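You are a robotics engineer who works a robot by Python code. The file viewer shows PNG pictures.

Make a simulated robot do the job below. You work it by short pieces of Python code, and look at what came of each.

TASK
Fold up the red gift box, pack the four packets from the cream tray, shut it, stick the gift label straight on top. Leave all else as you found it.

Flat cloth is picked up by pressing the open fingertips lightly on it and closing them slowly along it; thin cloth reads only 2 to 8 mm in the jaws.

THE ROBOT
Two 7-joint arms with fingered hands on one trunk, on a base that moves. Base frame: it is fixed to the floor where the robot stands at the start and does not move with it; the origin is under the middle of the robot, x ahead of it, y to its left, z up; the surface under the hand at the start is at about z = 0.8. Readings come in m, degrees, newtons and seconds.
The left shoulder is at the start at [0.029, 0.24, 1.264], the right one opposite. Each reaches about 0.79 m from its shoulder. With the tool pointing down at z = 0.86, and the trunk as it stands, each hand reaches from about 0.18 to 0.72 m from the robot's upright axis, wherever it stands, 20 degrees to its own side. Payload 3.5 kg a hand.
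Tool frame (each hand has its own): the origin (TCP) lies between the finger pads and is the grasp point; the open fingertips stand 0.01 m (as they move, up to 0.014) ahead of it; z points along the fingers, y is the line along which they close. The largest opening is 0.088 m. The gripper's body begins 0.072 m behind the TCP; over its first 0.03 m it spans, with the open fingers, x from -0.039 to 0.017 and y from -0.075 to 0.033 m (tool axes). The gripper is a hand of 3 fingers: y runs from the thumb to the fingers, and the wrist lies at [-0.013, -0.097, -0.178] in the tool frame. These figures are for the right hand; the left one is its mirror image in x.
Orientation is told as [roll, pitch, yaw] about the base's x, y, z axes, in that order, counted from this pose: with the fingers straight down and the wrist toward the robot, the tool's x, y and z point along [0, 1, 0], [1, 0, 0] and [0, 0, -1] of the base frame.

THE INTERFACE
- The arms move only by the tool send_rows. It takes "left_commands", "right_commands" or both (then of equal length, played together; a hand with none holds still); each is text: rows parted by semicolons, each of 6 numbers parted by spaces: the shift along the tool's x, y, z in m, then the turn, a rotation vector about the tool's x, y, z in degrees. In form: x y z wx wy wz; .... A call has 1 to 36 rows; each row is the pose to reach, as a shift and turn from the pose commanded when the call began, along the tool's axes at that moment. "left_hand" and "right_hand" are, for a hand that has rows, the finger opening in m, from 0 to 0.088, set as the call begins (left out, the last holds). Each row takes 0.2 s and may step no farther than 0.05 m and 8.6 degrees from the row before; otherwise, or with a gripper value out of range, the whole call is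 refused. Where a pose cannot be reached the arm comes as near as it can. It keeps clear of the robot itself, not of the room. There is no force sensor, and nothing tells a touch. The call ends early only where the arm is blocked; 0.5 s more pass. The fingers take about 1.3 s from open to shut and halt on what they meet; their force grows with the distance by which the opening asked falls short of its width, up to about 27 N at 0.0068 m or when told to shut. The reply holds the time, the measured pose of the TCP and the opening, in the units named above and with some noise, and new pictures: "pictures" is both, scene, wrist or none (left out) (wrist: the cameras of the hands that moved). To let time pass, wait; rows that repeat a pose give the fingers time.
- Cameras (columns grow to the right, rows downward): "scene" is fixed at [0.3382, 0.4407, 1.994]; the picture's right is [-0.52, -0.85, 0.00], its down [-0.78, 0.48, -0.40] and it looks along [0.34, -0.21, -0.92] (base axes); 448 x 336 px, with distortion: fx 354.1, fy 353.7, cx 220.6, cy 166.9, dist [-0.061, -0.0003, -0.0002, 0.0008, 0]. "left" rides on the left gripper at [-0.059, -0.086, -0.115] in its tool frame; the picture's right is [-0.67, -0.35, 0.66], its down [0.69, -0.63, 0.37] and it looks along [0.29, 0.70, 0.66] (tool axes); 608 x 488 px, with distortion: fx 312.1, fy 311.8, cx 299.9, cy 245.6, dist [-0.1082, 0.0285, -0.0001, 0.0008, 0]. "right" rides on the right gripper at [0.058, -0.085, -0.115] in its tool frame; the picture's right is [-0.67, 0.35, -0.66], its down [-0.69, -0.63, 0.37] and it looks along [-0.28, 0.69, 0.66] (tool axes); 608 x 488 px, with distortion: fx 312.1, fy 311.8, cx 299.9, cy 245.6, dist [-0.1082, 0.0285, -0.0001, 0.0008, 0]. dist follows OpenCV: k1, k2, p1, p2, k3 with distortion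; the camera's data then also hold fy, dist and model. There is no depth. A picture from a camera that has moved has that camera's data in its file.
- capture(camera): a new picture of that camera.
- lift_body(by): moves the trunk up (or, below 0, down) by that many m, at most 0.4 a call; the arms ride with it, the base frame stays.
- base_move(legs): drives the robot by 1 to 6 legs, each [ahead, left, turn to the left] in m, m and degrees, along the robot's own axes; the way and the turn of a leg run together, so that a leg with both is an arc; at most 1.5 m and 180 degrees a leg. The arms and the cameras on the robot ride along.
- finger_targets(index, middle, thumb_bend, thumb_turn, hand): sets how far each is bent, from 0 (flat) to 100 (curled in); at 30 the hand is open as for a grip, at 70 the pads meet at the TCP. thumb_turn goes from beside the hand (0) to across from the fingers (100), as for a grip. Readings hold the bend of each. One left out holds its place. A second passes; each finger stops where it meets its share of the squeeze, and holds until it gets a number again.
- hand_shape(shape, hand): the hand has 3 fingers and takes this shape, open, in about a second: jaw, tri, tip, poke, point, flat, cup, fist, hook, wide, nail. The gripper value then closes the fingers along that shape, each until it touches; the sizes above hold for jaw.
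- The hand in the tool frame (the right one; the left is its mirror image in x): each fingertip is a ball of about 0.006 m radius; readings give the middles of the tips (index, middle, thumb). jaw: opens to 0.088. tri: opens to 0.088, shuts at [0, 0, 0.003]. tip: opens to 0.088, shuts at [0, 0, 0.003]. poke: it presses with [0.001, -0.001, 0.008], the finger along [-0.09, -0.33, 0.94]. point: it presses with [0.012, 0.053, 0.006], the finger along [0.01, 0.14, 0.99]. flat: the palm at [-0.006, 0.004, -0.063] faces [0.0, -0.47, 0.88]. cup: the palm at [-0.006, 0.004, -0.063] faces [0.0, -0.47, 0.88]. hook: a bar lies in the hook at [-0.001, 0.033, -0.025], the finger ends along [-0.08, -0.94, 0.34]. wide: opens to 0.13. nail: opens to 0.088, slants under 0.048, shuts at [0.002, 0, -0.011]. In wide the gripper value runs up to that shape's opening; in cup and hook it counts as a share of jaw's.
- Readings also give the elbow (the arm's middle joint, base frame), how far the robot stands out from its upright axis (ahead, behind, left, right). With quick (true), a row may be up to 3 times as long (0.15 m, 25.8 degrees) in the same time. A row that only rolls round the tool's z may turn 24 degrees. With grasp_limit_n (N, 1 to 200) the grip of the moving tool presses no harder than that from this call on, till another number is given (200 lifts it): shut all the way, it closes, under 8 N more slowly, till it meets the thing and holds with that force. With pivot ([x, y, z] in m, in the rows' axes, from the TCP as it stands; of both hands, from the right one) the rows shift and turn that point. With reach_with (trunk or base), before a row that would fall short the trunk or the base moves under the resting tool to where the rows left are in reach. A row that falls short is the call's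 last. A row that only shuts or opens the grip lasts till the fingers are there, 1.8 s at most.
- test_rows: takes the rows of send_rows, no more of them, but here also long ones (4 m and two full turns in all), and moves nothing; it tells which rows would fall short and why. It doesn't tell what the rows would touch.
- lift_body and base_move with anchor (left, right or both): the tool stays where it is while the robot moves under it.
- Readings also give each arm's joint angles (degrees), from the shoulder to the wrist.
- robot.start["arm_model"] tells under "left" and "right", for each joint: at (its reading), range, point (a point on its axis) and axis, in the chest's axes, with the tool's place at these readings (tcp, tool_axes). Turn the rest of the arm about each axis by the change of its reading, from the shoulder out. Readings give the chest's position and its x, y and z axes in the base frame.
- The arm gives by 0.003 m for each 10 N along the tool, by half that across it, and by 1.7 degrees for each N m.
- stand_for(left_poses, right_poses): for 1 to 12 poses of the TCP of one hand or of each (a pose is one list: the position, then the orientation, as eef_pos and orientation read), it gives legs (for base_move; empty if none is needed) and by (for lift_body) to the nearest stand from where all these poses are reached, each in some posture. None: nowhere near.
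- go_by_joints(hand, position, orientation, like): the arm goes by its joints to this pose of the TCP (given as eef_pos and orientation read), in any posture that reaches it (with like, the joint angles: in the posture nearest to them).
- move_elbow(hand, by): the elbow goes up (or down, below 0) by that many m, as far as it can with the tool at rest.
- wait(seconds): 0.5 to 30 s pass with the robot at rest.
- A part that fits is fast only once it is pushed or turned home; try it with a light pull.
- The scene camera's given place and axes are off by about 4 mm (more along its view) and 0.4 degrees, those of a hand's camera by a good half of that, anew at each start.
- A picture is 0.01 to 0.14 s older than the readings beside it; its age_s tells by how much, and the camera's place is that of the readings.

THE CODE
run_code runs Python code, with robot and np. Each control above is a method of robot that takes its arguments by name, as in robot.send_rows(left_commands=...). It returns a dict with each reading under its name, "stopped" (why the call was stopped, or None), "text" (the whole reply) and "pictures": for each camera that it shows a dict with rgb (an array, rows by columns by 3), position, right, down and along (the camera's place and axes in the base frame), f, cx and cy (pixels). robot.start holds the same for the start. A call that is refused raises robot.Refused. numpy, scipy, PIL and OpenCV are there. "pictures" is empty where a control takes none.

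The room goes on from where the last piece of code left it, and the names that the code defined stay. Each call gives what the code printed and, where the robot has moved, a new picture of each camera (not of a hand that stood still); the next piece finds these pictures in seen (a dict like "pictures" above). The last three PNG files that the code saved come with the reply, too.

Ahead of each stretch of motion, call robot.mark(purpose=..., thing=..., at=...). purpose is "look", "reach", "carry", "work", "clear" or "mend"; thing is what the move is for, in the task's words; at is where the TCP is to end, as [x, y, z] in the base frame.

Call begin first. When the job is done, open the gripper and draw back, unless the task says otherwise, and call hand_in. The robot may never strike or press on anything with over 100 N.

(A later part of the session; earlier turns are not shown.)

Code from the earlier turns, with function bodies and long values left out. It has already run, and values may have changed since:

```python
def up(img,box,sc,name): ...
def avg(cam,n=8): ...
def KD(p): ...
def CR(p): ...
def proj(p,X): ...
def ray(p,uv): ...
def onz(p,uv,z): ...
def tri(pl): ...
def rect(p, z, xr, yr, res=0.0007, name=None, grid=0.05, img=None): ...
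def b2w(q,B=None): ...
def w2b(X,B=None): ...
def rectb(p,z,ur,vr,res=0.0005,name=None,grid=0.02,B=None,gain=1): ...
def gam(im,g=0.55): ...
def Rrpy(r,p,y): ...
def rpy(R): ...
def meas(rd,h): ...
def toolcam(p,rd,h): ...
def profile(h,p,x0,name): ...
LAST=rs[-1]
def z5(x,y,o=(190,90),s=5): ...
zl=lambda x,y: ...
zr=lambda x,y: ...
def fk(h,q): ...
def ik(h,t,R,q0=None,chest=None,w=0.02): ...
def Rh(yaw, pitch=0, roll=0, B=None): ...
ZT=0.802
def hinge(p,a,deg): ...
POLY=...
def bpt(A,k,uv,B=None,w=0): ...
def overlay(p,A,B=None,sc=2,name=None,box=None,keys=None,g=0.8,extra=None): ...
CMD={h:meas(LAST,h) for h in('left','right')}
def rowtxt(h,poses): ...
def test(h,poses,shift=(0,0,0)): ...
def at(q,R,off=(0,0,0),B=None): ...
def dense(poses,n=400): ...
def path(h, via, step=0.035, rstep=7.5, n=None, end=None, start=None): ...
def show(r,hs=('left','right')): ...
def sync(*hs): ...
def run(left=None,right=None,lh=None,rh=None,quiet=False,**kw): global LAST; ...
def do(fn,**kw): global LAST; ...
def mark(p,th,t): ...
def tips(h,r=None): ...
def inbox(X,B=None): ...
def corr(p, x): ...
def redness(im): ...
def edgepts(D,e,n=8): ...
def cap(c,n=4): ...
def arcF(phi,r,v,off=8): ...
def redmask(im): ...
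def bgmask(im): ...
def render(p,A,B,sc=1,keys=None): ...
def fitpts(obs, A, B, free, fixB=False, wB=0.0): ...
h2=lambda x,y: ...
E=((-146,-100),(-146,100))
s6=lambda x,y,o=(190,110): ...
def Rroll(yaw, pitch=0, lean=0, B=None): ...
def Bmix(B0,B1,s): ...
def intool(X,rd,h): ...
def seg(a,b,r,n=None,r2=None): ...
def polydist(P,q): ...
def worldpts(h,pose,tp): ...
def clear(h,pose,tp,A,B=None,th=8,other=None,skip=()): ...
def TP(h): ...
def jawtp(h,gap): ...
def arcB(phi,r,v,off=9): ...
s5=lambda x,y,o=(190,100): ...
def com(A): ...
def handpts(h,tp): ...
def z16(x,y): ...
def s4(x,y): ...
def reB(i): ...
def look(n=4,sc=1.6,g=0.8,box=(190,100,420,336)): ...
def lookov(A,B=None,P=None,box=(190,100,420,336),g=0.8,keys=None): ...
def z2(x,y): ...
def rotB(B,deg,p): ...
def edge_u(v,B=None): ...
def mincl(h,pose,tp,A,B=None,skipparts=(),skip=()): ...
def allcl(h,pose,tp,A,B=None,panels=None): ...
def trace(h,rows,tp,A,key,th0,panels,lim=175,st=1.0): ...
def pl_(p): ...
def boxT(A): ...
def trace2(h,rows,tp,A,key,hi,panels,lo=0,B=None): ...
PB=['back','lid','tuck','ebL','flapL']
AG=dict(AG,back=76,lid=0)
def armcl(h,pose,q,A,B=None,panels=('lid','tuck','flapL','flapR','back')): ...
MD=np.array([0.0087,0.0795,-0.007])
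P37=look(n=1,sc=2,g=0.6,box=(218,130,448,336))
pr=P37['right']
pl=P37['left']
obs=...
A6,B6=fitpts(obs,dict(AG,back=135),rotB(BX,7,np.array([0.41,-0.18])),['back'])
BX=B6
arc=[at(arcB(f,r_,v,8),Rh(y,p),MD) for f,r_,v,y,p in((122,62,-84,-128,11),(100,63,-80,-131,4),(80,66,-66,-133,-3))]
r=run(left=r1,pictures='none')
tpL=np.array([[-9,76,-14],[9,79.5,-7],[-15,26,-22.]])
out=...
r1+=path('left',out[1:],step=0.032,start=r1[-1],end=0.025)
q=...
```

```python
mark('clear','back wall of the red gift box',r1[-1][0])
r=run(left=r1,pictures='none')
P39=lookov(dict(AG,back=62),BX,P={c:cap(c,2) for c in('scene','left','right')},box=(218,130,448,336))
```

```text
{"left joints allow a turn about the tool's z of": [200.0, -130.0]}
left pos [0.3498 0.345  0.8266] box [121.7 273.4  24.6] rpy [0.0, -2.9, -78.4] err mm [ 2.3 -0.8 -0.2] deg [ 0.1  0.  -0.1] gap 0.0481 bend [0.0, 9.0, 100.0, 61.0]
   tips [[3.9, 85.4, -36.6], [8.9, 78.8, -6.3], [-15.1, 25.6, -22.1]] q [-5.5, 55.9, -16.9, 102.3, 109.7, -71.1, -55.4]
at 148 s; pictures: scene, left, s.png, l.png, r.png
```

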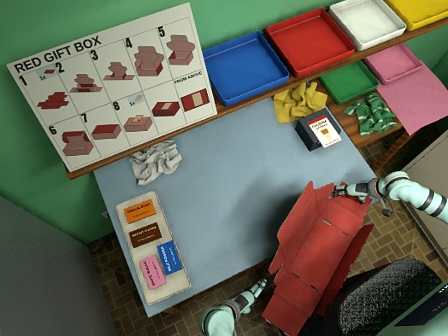

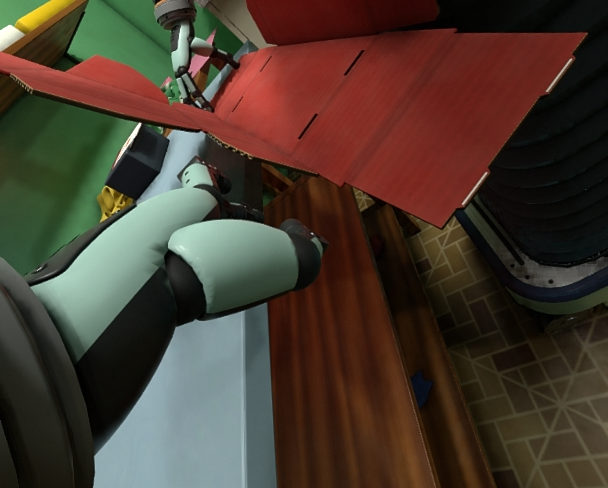

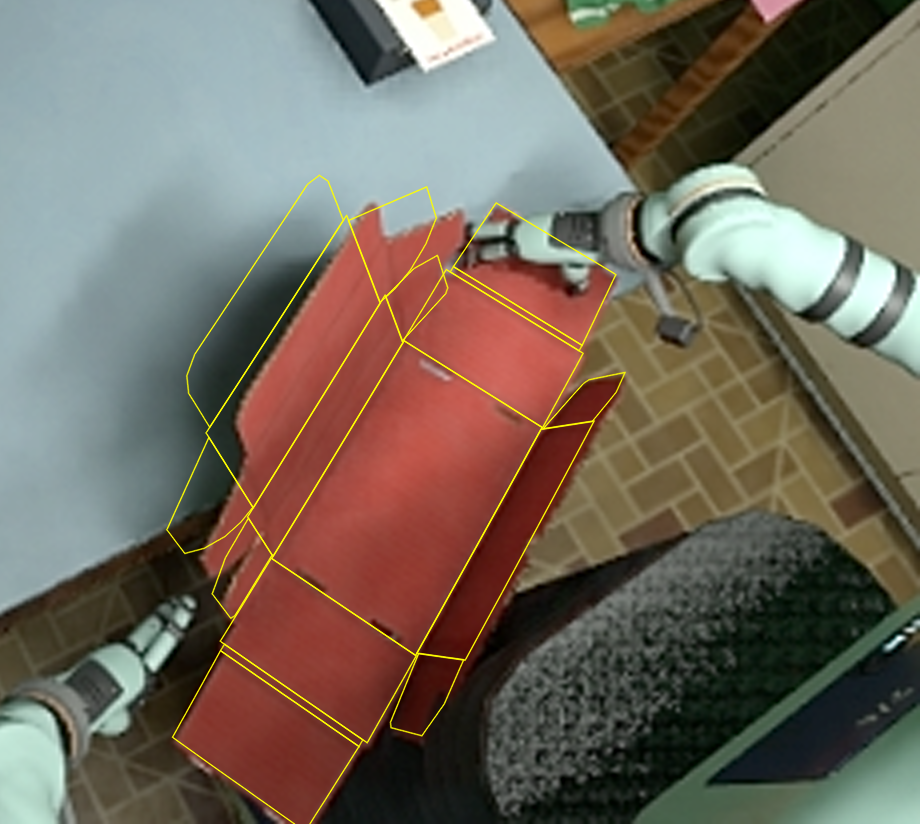

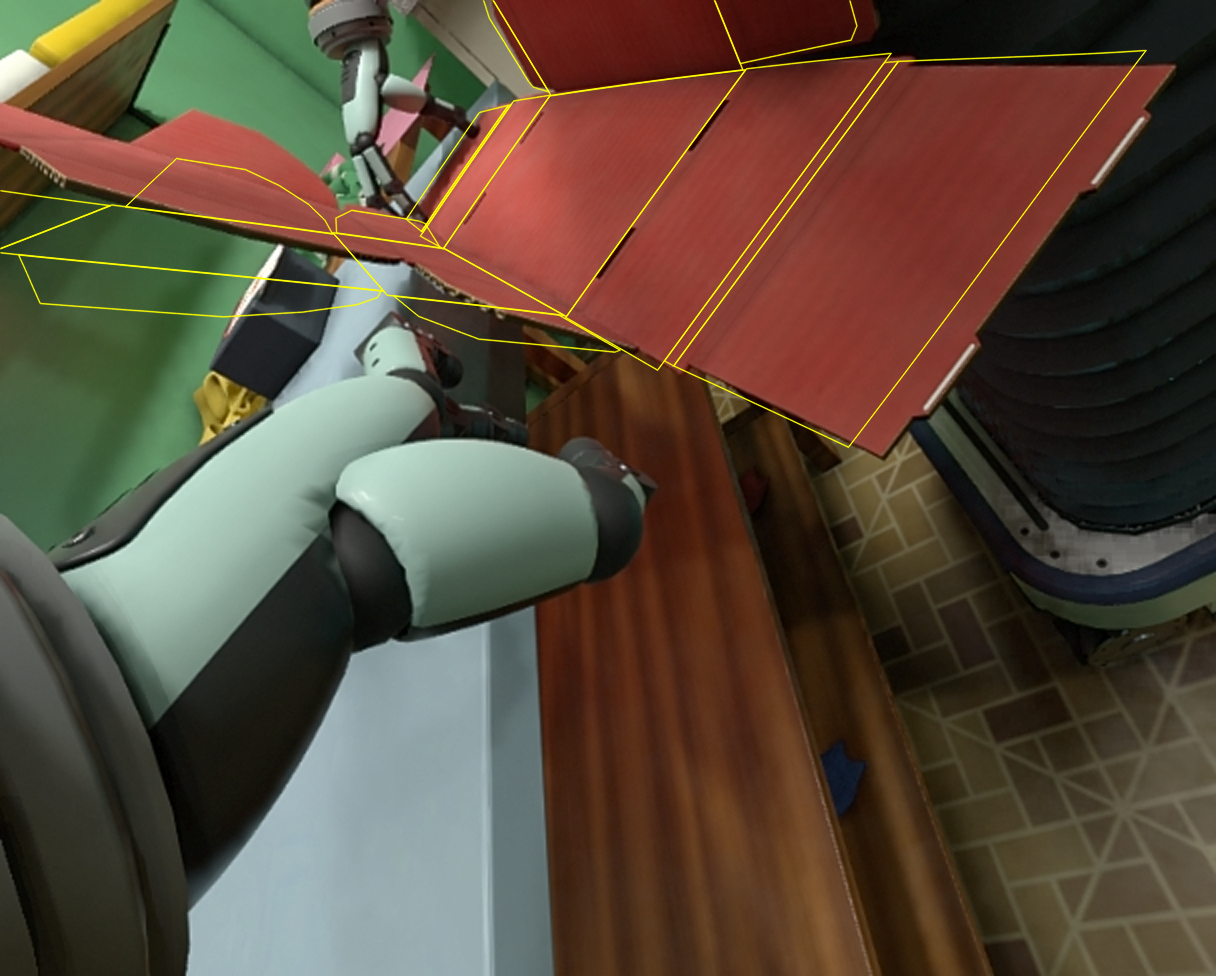

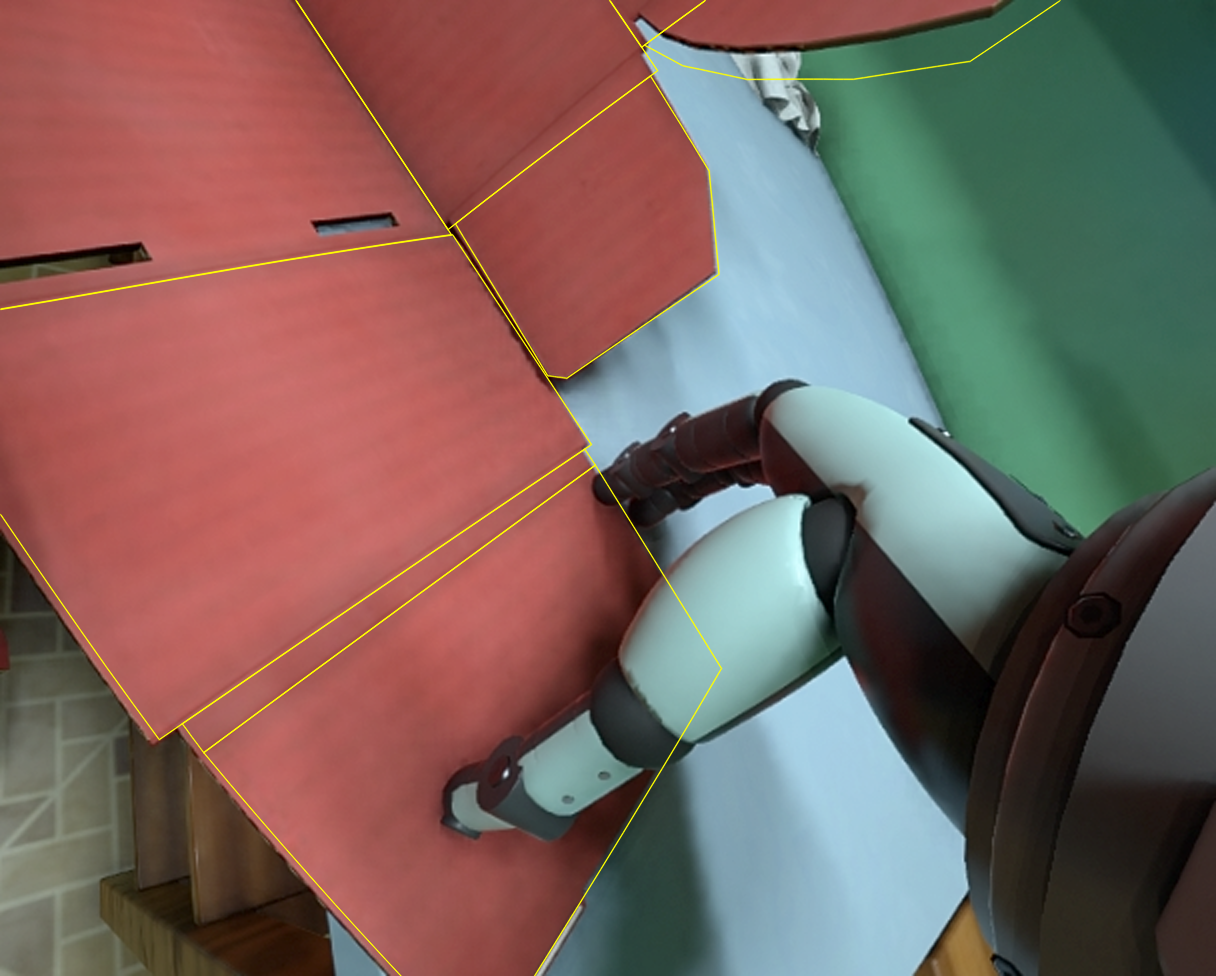

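```python
def s4b(x,y): return np.array([218+(x+0.5)/4-0.5,130+(y+0.5)/4-0.5])
ps=P39['scene'];pr=P39['right'];pl=P39['left']
obs=[(pr,z2(155,745),'outR',(-68,-192)),(pr,z2(584,906),'inR',(-22,-278)),(pr,z2(587,444),'outR',(68,-192)),(pr,z2(147,251),'base',(-21.5,-107)),(pr,z2(316,228),'base',(21.5,-107)),(pr,z2(395,218),'base',(49,-107)),
(pl,z2(1175,66),'inL',(-60.5,275)),(pl,z2(884,456),'inL',(60.5,275)),(pl,z2(910,57),'outL',(-68,192)),(pl,z2(726,101),'base',(-49,107)),(pl,z2(692,149),'base',(-21.5,107)),(pl,z2(633,229),'base',(21.5,107)),(pl,z2(598,279),'base',(49,107)),
(pr,z2(637,17),'lid',(146,-102)),(pl,z2(404,261),'lid',(146,102)),(ps,s4b(385,238),'lid',(274,-102)),(pl,z2(18,149),'lid',(274,102))]
A7,B7=fitpts(obs,dict(AG,back=72,root='inR',outR=0,inR=0),BX,['back','lid','outL','outR','inR'])
print('corners',[inbox(x,B7) for x in bpt(A7,'base',POLY['base'],B7)],[inbox(x,B7) for x in bpt(A7,'inL',POLY['inL'],B7)])
print([(v,round(edge_u(v,B7))) for v in(-275,-230,-112,0,112,192,275)])
th=tips('right')[2];print(th,inbox(th,B7))
for d in(-22,-23.7,-26):
    Bd=rotB(B7,d,th[:2]);print(d,Bd,[(v,round(edge_u(v,Bd))) for v in(-275,-112,0,112,192,275)])
lookov(A7,B7,P39,box=(218,130,448,336));
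```

```text
c [0.3449 0.0446] yaw 24.24 {'back': 69.6, 'lid': 2.5, 'outL': -1.0, 'outR': -3.7, 'inR': 1.8} res [1.1 2.  0.2 1.3 0.8 0.6 2.3 1.5 1.2 0.9 1.7 0.3 0.6 2.4 0.8 1.1 4.6]
corners [array([ -67.5, -112.5,    2.7]), array([  67.5, -112.5,    2.7]), array([ 67.5, 112.3,  -4.6]), array([-67.5, 112.3,  -4.6])] [array([-64. , 197.7,  -8.8]), array([ 64. , 197.7,  -8.8]), array([ 60.5, 274.6, -12.7]), array([-60.5, 274.6, -12.7])]
[(-275, -77), (-230, -51), (-112, 16), (0, 79), (112, 142), (192, 188), (275, 235)]
[ 0.4128 -0.1845  0.8085] [ -32.1 -236.7    6.5]
-22 {'c': array([0.4357, 0.0533]), 'a': np.float64(0.03910329800084661)} [(-275, -57), (-112, -36), (0, -21), (112, -6), (192, 4), (275, 15)]
-23.7 {'c': array([0.4427, 0.0525]), 'a': np.float64(0.009432700716943021)} [(-275, -56), (-112, -39), (0, -28), (112, -17), (192, -8), (275, 0)]
-26 {'c': array([0.4522, 0.0511]), 'a': np.float64(-0.030709872078926614)} [(-275, -55), (-112, -44), (0, -38), (112, -31), (192, -26), (275, -21)]
at 148 s; pictures: s.png, l.png, r.png
```

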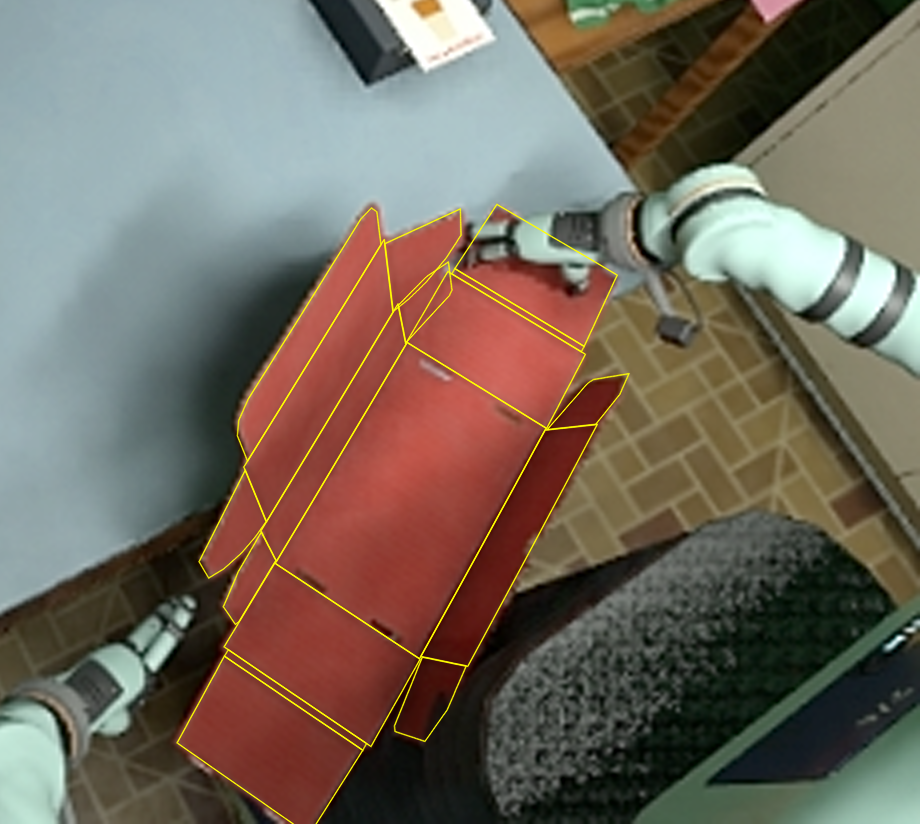

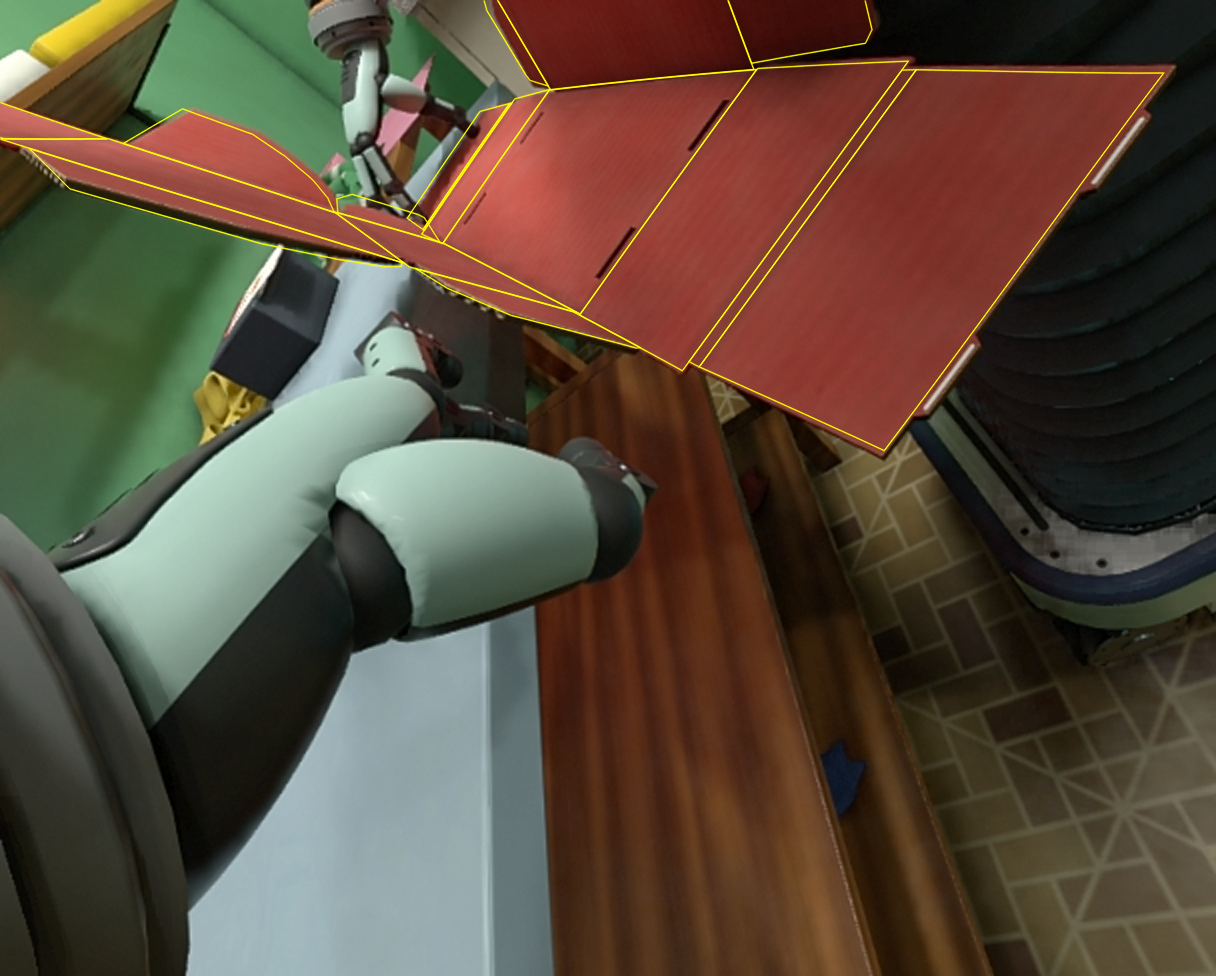

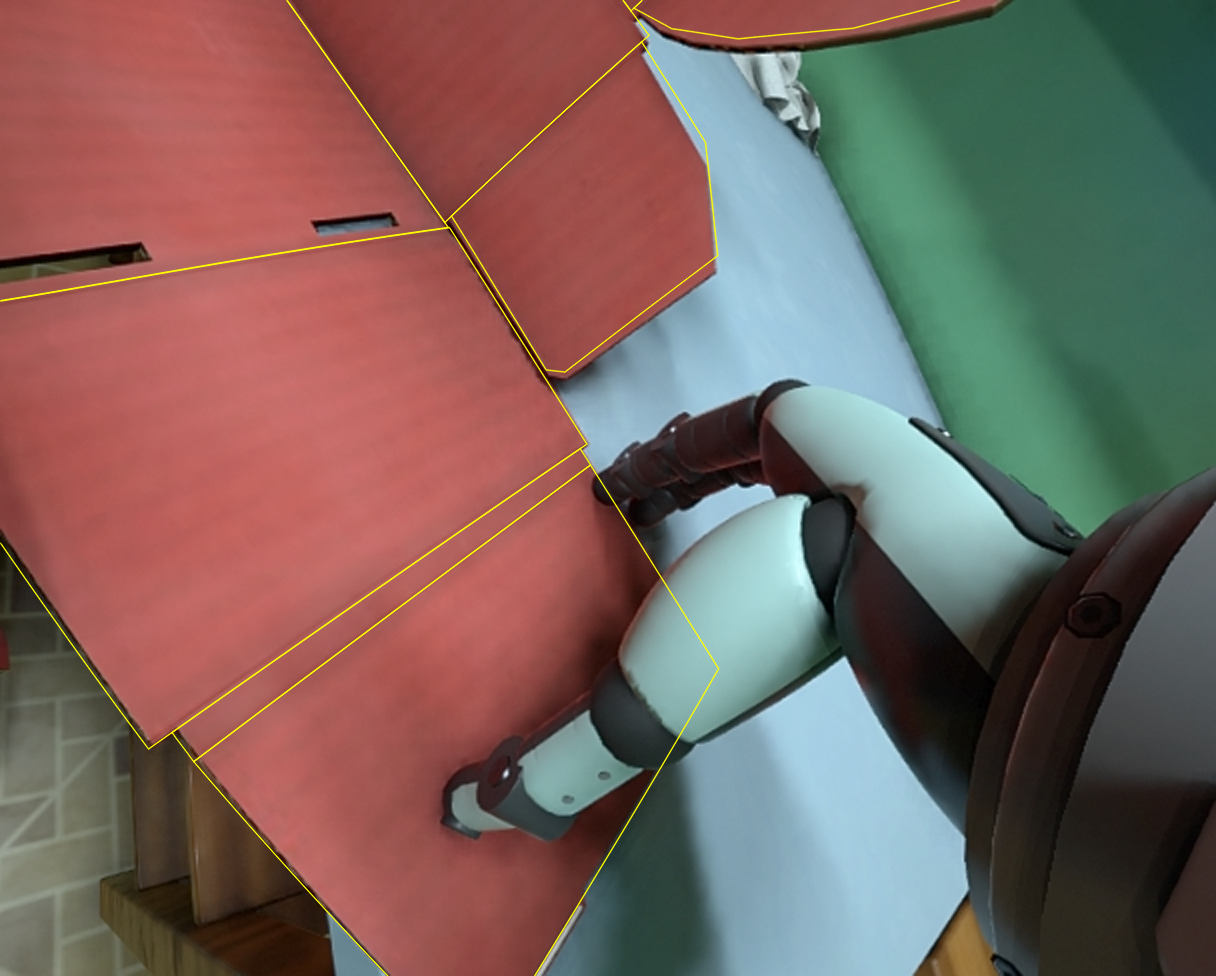

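```python
BX=B7;AG=dict(AG,back=70,lid=2,ebR=3,outL=0)
Asag=A7
tpL=TP('left');piv=tips('right')[2][:2]
ap=[at((78,200,26),Rh(-96,2),MD),at((52,165,15),Rh(-90,8),MD),at((54,92,7),Rh(-85,10),MD)]
ra=path('left',ap,step=0.028,end=0.014)
via=[]
for d,z in((0,7),(-8,8.5),(-16,10),(-23.3,10.5)):
    Bd=rotB(BX,d,piv);via.append(at((64.5,90,z),Rh(-84,10,B=Bd),MD,B=Bd))
rb=path('left',via[:1],step=0.006,start=ra[-1])+path('left',via[1:],step=0.016,end=0.008,start=via[0])
print(len(ra),len(rb),test('left',ra+rb))
bad=[(inbox(p[0],BX).round(0),clear('left',p,tpL,Asag,th=2)[:3]) for p in ra if clear('left',p,tpL,Asag,th=2)];print(bad)
print(allcl('left',via[0],tpL,Asag))
tR,RR=CMD['right'];yR=rpy(RR)[2]
rr=path('right',[(np.r_[tR[:2],ZT+0.0075],Rrpy(0,-6,yR))],n=4)
Bt=rotB(BX,-23.3,piv)
if not bad and test('left',ra+rb)==['every row is in reach']:
    mark('mend','red gift box blank, back onto the table',rb[-1][0])
    r=run(left=ra+rb,right=rr,pictures='none')
    print([inbox(x,Bt) for x in tips('left')],[inbox(x,Bt) for x in tips('right')])
    P40=lookov(AG,Bt)
```

```text
7 13 ['every row is in reach']
[]
{'index': (13.2, 'back', (101, 78, 20)), 'middle': (-0.2, 'back', (76, 91, 6)), 'thumb': (30.5, 'outL', (36, 136, 37)), 'palm': (22.0, 'ebL', (143, 134, 33)), 'wrist': (23.0, 'flapL', (219, 184, 26)), 'cam': (94.5, 'flapL', (203, 199, 99))}
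{"left joints allow a turn about the tool's z of": [210.0, -130.0], "right joints allow a turn about the tool's z of": [60.0, -310.0]}
left pos [0.4877 0.2219 0.8203] box [203.  103.1  18.3] rpy [0.2, 9.8, -83.4] err mm [1.9 0.2 0.9] deg [-0.2 -0.2 -0.4] gap 0.0482 bend [0.0, 12.0, 100.0, 61.0]
   tips [[3.9, 85.4, -36.6], [13.3, 75.1, -3.5], [-15.1, 25.6, -22.1]] q [27.1, 34.7, -32.7, 84.1, 89.9, -85.9, -32.0]
right pos [ 0.4501 -0.1533  0.8142] box [  14.7 -223.6   12.2] rpy [-0.2, -5.3, 40.3] err mm [ 0.8 -0.8  4.7] deg [-0.6  0.4 -0.1] gap 0.0756 bend [31.0, 30.0, 38.0, 97.0]
   tips [[4.5, 49.6, 2.6], [-10.3, 50.3, 3.1], [2.1, -47.5, -1.0]] q [2.8, 31.7, -23.2, 104.8, 55.3, -58.7, -0.3]
[array([62.1, 78.8, 39.8]), array([70. , 95.4,  9. ]), array([ 37.2, 138. ,  35.7])] [array([  41.2, -171.2,   14.2]), array([  51.2, -182.2,   13.8]), array([ -32.3, -234.6,    8.8])]
at 157 s; pictures: scene, right, left, s.png, l.png, r.png
```

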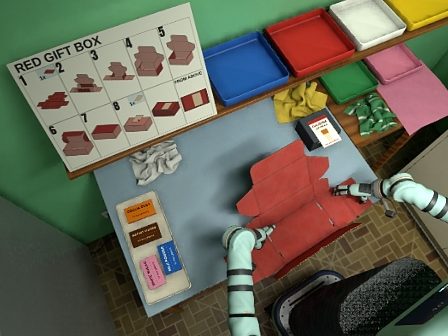

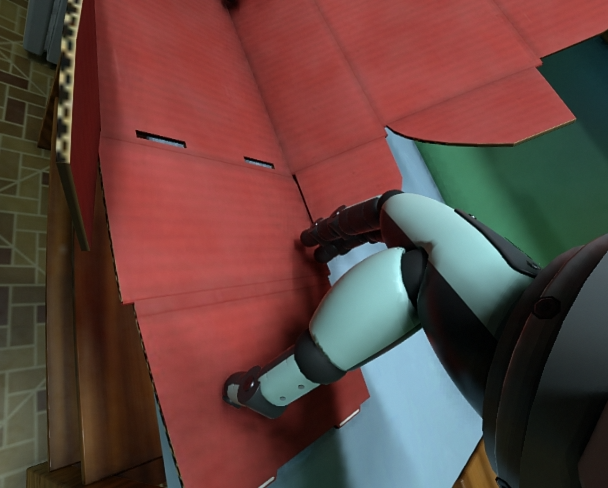

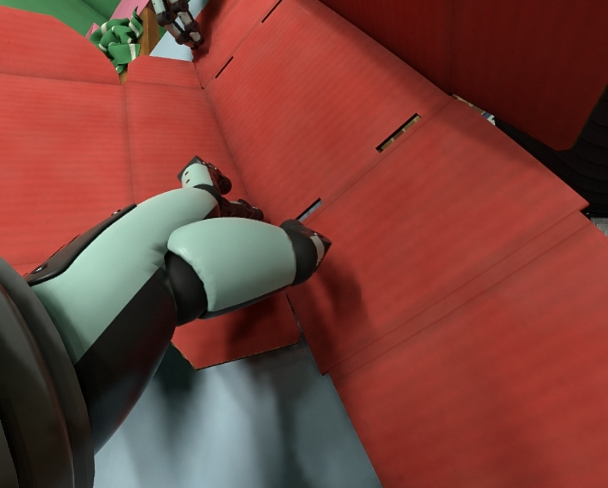

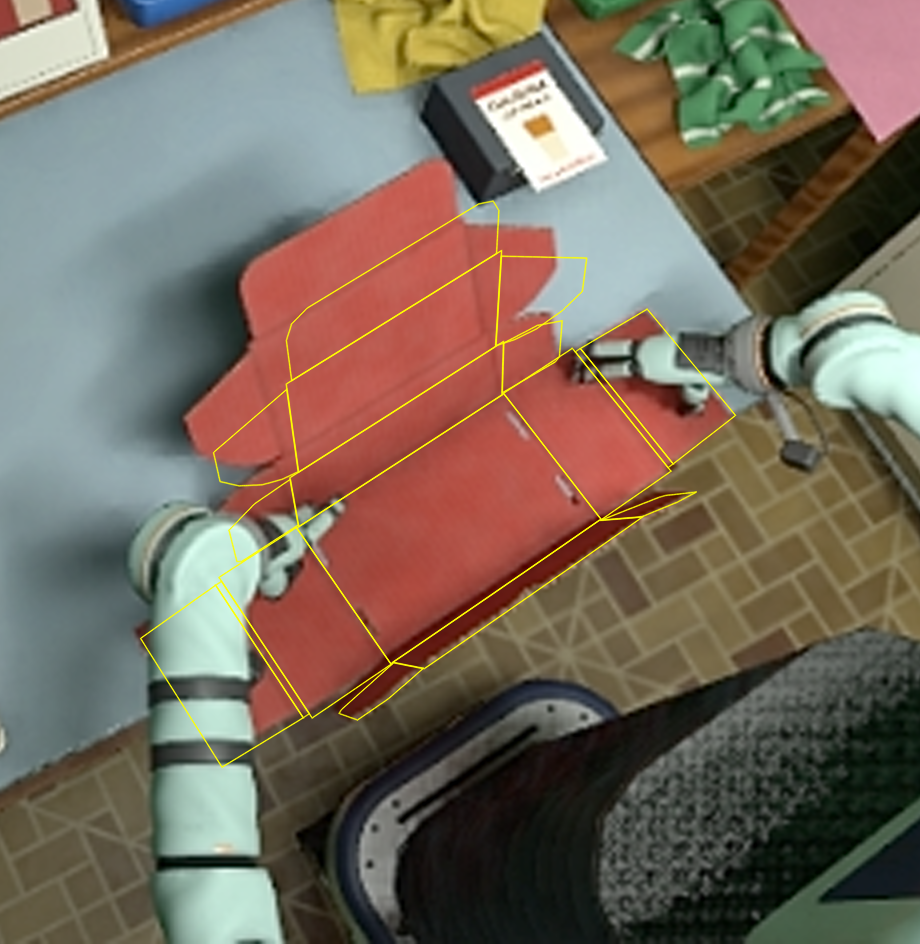

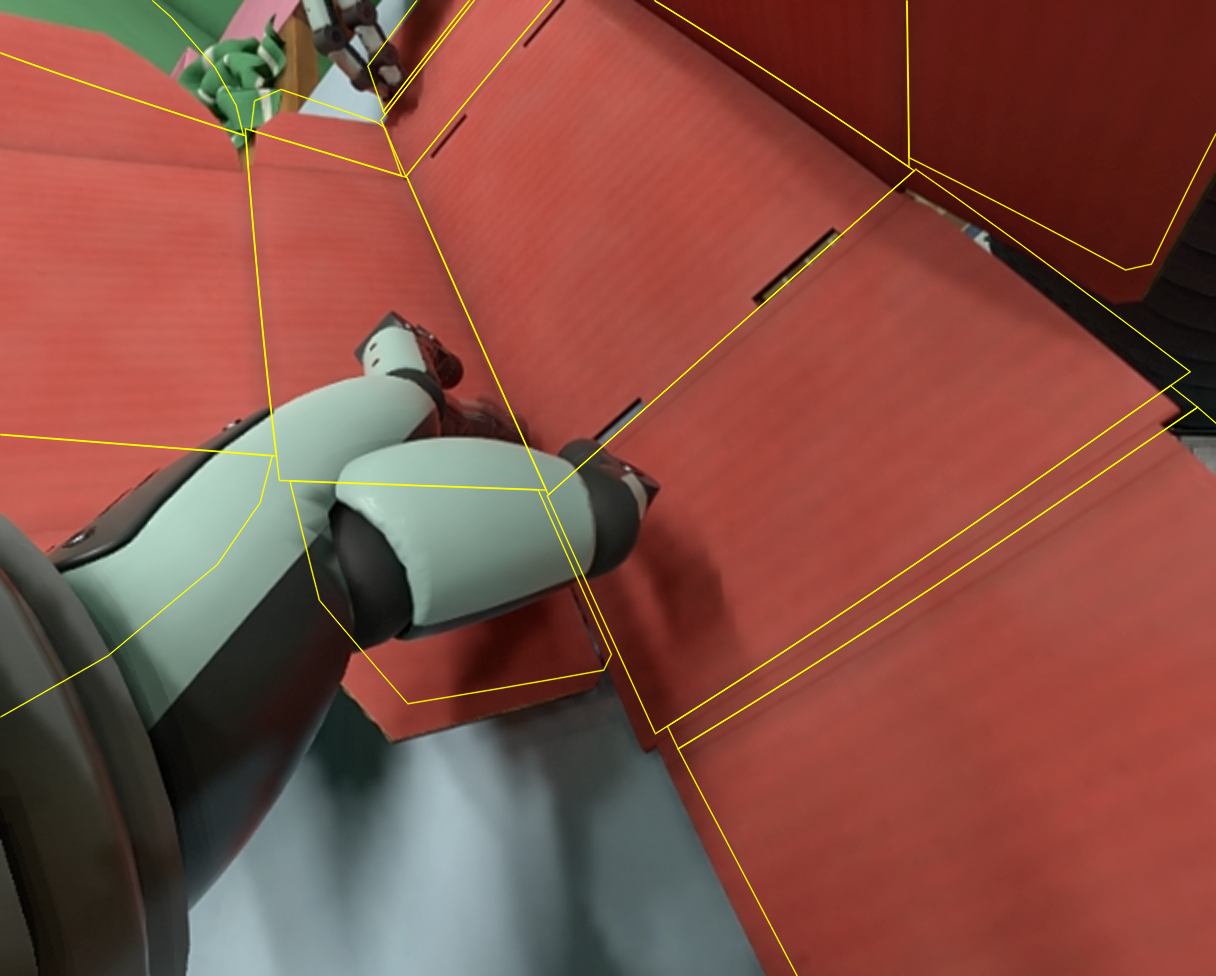

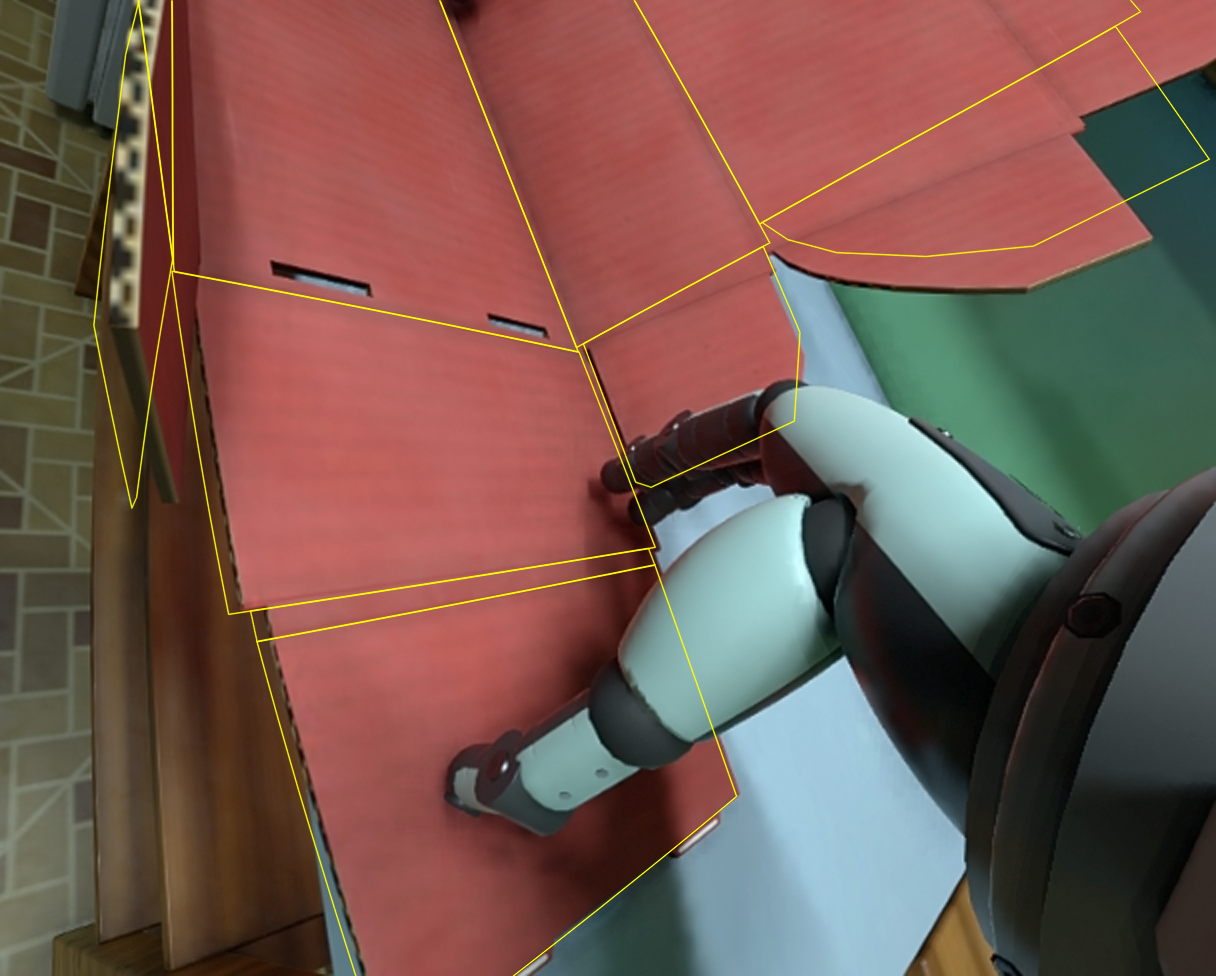

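```python
BX=dict(c=Bt['c']+[0.003,0.002],a=Bt['a']-np.radians(0.4))
rl=path('left',[at((52,112,16),Rh(-86,9),MD),at((52,170,26),Rh(-89,4),MD),at((72,198,32),Rh(-92,0),MD)],step=0.016)
tR,RR=CMD['right']
hold=lambda z:at((14,-52,z),Rh(74,-1.5))
rr=[CMD['right']]+path('right',[(tR+[0,0,0.016],RR),at((6,-150,26),Rh(56,-3)),hold(20)],step=0.035,end=0.015)+[hold(11),hold(5),hold(2)]
tpR=jawtp('right',0.088)
bad=[(inbox(p[0],BX).round(0),clear('right',p,tpR,AG,th=6)[:2]) for p in rr[2:-3] if clear('right',p,tpR,AG,th=6)];print(bad,len(rl),len(rr))
mark('reach','base of the red gift box, to hold it down',rr[-1][0])
r=run(left=rl,right=rr,pictures='none')
P41=lookov(AG,BX)
```

```text
[] 8 11
{"left joints allow a turn about the tool's z of": [170.0, -180.0], "right joints allow a turn about the tool's z of": [70.0, -220.0]}
left pos [0.5109 0.3335 0.8283] box [ 69.5 278.1  26.3] rpy [0.2, 0.3, -91.3] err mm [3.4 0.4 1.3] deg [ 0.3 -0.2  0.2] gap 0.0478 bend [0.0, 9.0, 100.0, 61.0]
   tips [[3.9, 85.4, -36.6], [9.1, 79.3, -6.9], [-15.1, 25.6, -22.1]] q [29.4, 40.6, -23.5, 63.6, 113.8, -95.0, -62.2]
right pos [0.4595 0.004  0.8106] box [ 15.  -50.9   8.6] rpy [-0.4, -2.0, 74.7] err mm [1.  1.1 6.6] deg [ 0.4 -0.5  0.1] gap 0.085 bend [31.0, 31.0, 33.0, 97.0]
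   tips [[4.5, 49.6, 2.6], [-10.0, 48.9, 2.4], [-0.3, -50.5, 1.5]] q [25.3, 20.8, -41.1, 87.4, 71.2, -67.6, -18.6]
at 159 s; pictures: scene, right, left, s.png, l.png, r.png
```

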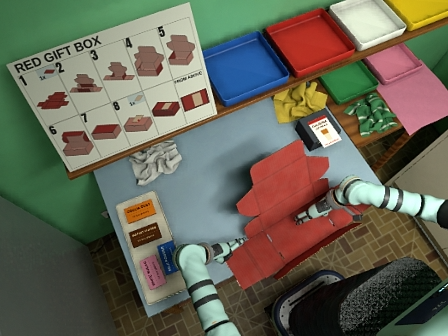

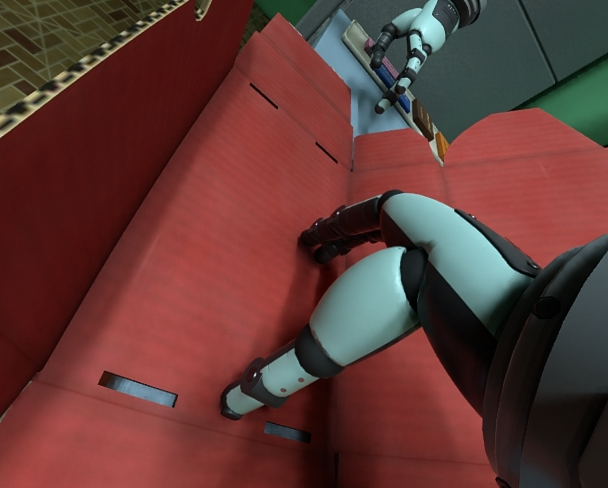

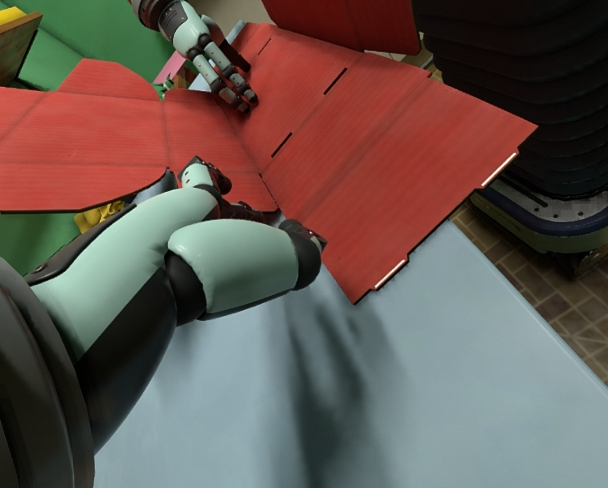

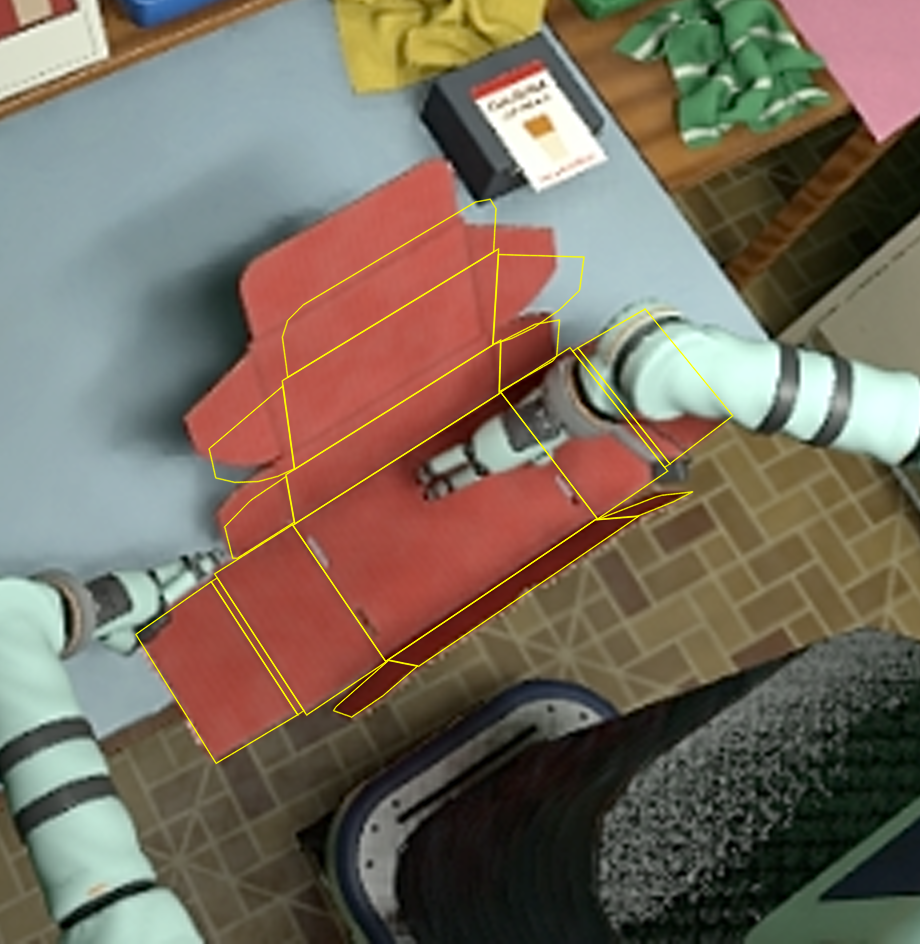

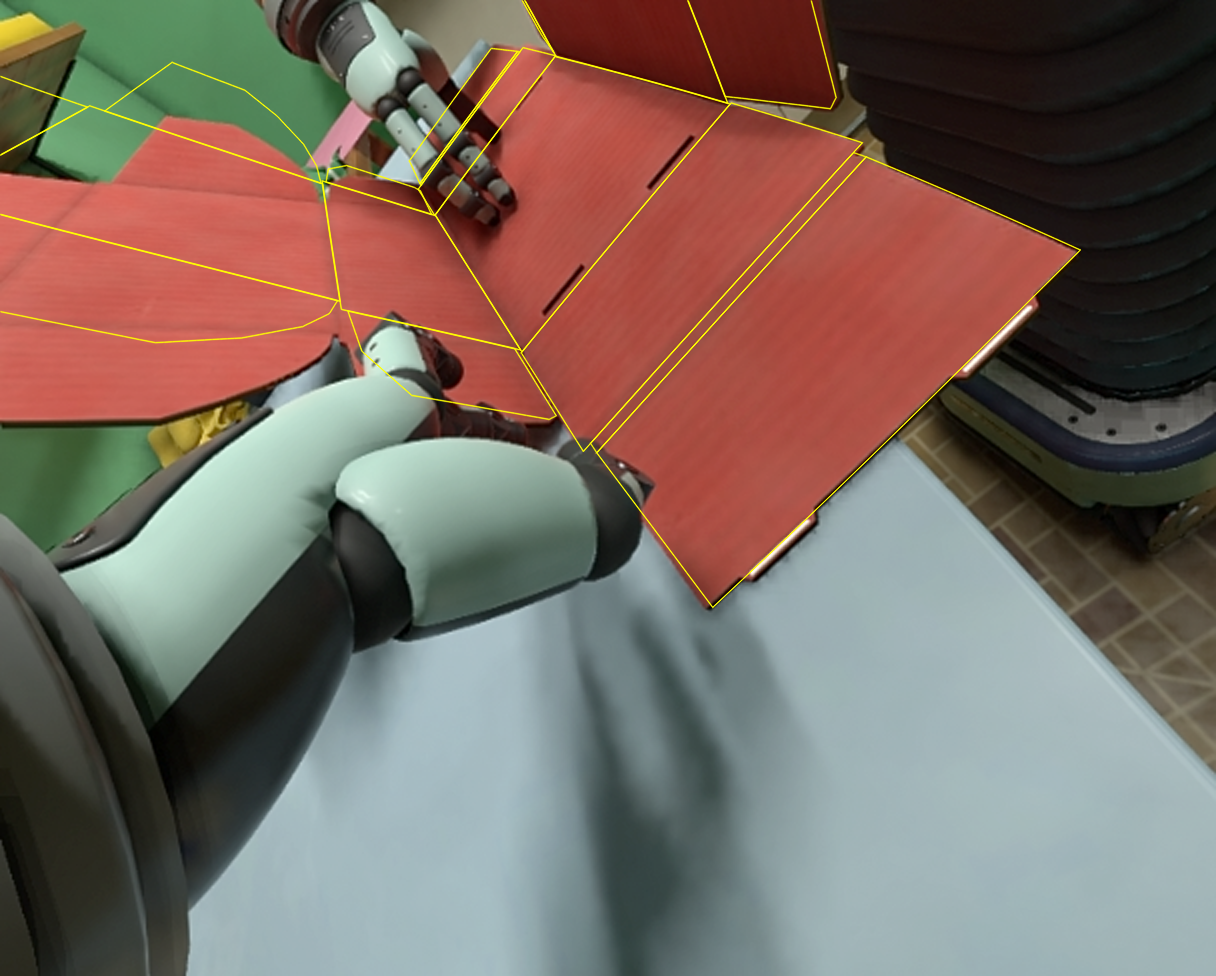

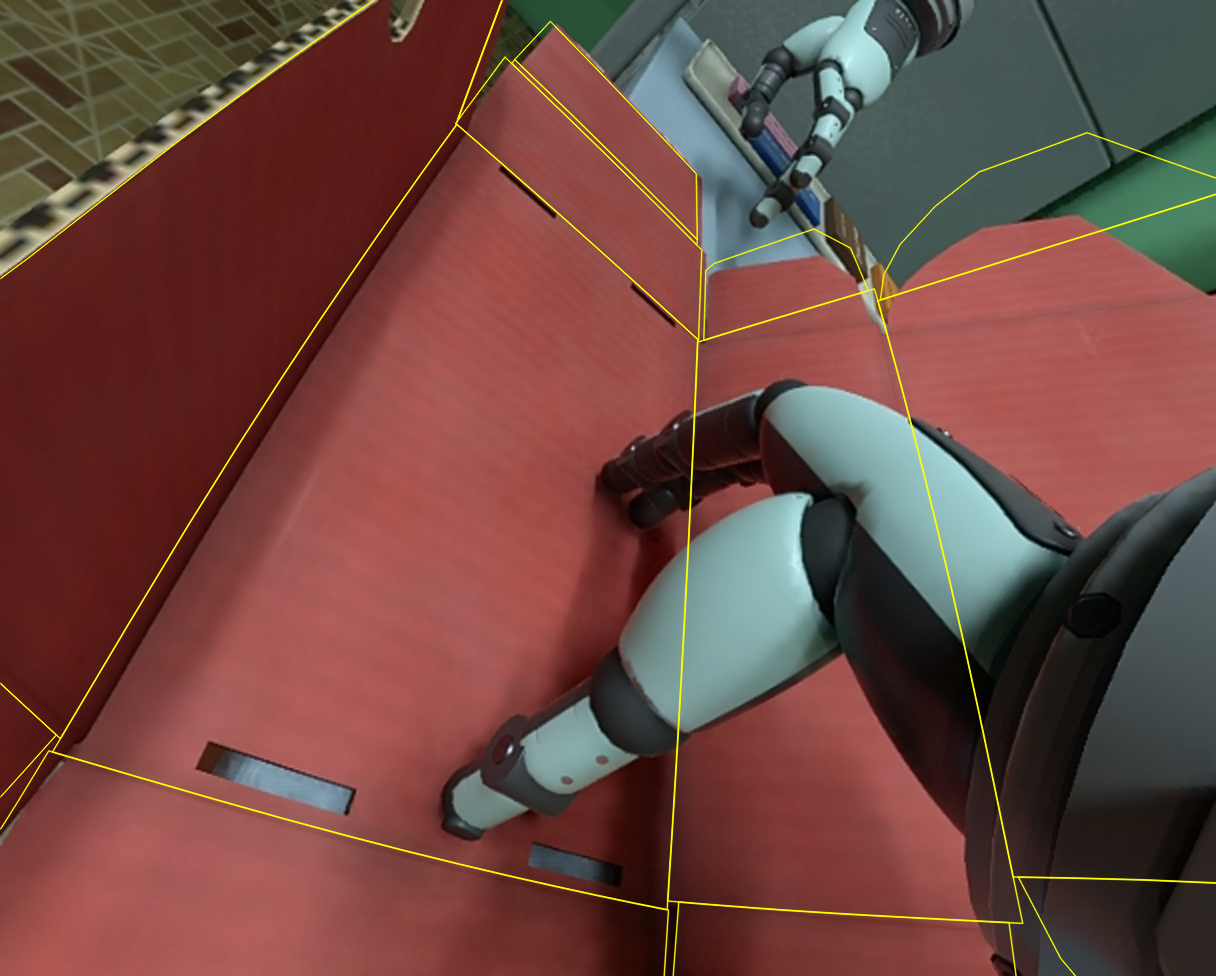

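```python
ps=P41['scene'];pr=P41['right'];pl=P41['left']
obs=[(pl,z2(1078,250),'inL',(-60.5,275)),(pl,z2(711,610),'inL',(60.5,275)),(pl,z2(860,143),'outL',(-68,192)),(pl,z2(693,137),'base',(-49,107)),(pl,z2(650,188),'base',(-21.5,107)),(pl,z2(583,266),'base',(21.5,107)),(pl,z2(545,314),'base',(49,107)),
(pr,z2(203,756),'base',(-49,-107)),(pr,z2(352,802),'base',(-21.5,-107)),(pr,z2(531,856),'base',(21.5,-107)),(pr,z2(621,876),'base',(49,-107)),
(pl,z2(337,335),'lid',(146,102)),(pr,z2(886,326),'lid',(146,102)),(ps,s4(463,222),'lid',(274,-102)),(ps,s4(250,340),'lid',(274,102)),(pl,z2(326,200),'lid',(146,-102)),
(pr,z2(817,256),'ebL',(127,173)),(pr,z2(1080,216),'flapL',(245,171)),(pl,z2(163,117),'flapR',(245,-171)),
(pr,z2(10,268),'front',E),(pr,z2(370,3),'front',E),(pl,z2(833,107),'efL',(-75,173))]
A8,B8=fitpts(obs,dict(AG,back=57,ebL=0,flapL=0),BX,['back','lid','ebL','flapL','flapR','front','efL'])
BX=B8;AG=A8
print([(v,round(edge_u(v))) for v in(-275,-192,-112,0,112,192,275)])
lookov(AG,BX,P41);
```

```text
c [0.4443 0.0546] yaw 0.4 {'back': 59.9, 'lid': -0.9, 'ebL': -4.0, 'flapL': -2.2, 'flapR': 27.2, 'front': 76.0, 'efL': -5.4} res [0.6 0.6 0.4 0.6 1.1 0.8 1.2 1.7 1.7 1.5 1.2 1.2 2.3 1.7 4.9 5.1 0.5 1.9 1.9 0.  0.1 1.8]
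[(-275, -57), (-192, -49), (-112, -41), (0, -29), (112, -18), (192, -10), (275, -2)]
at 159 s; pictures: s.png, l.png, r.png
```

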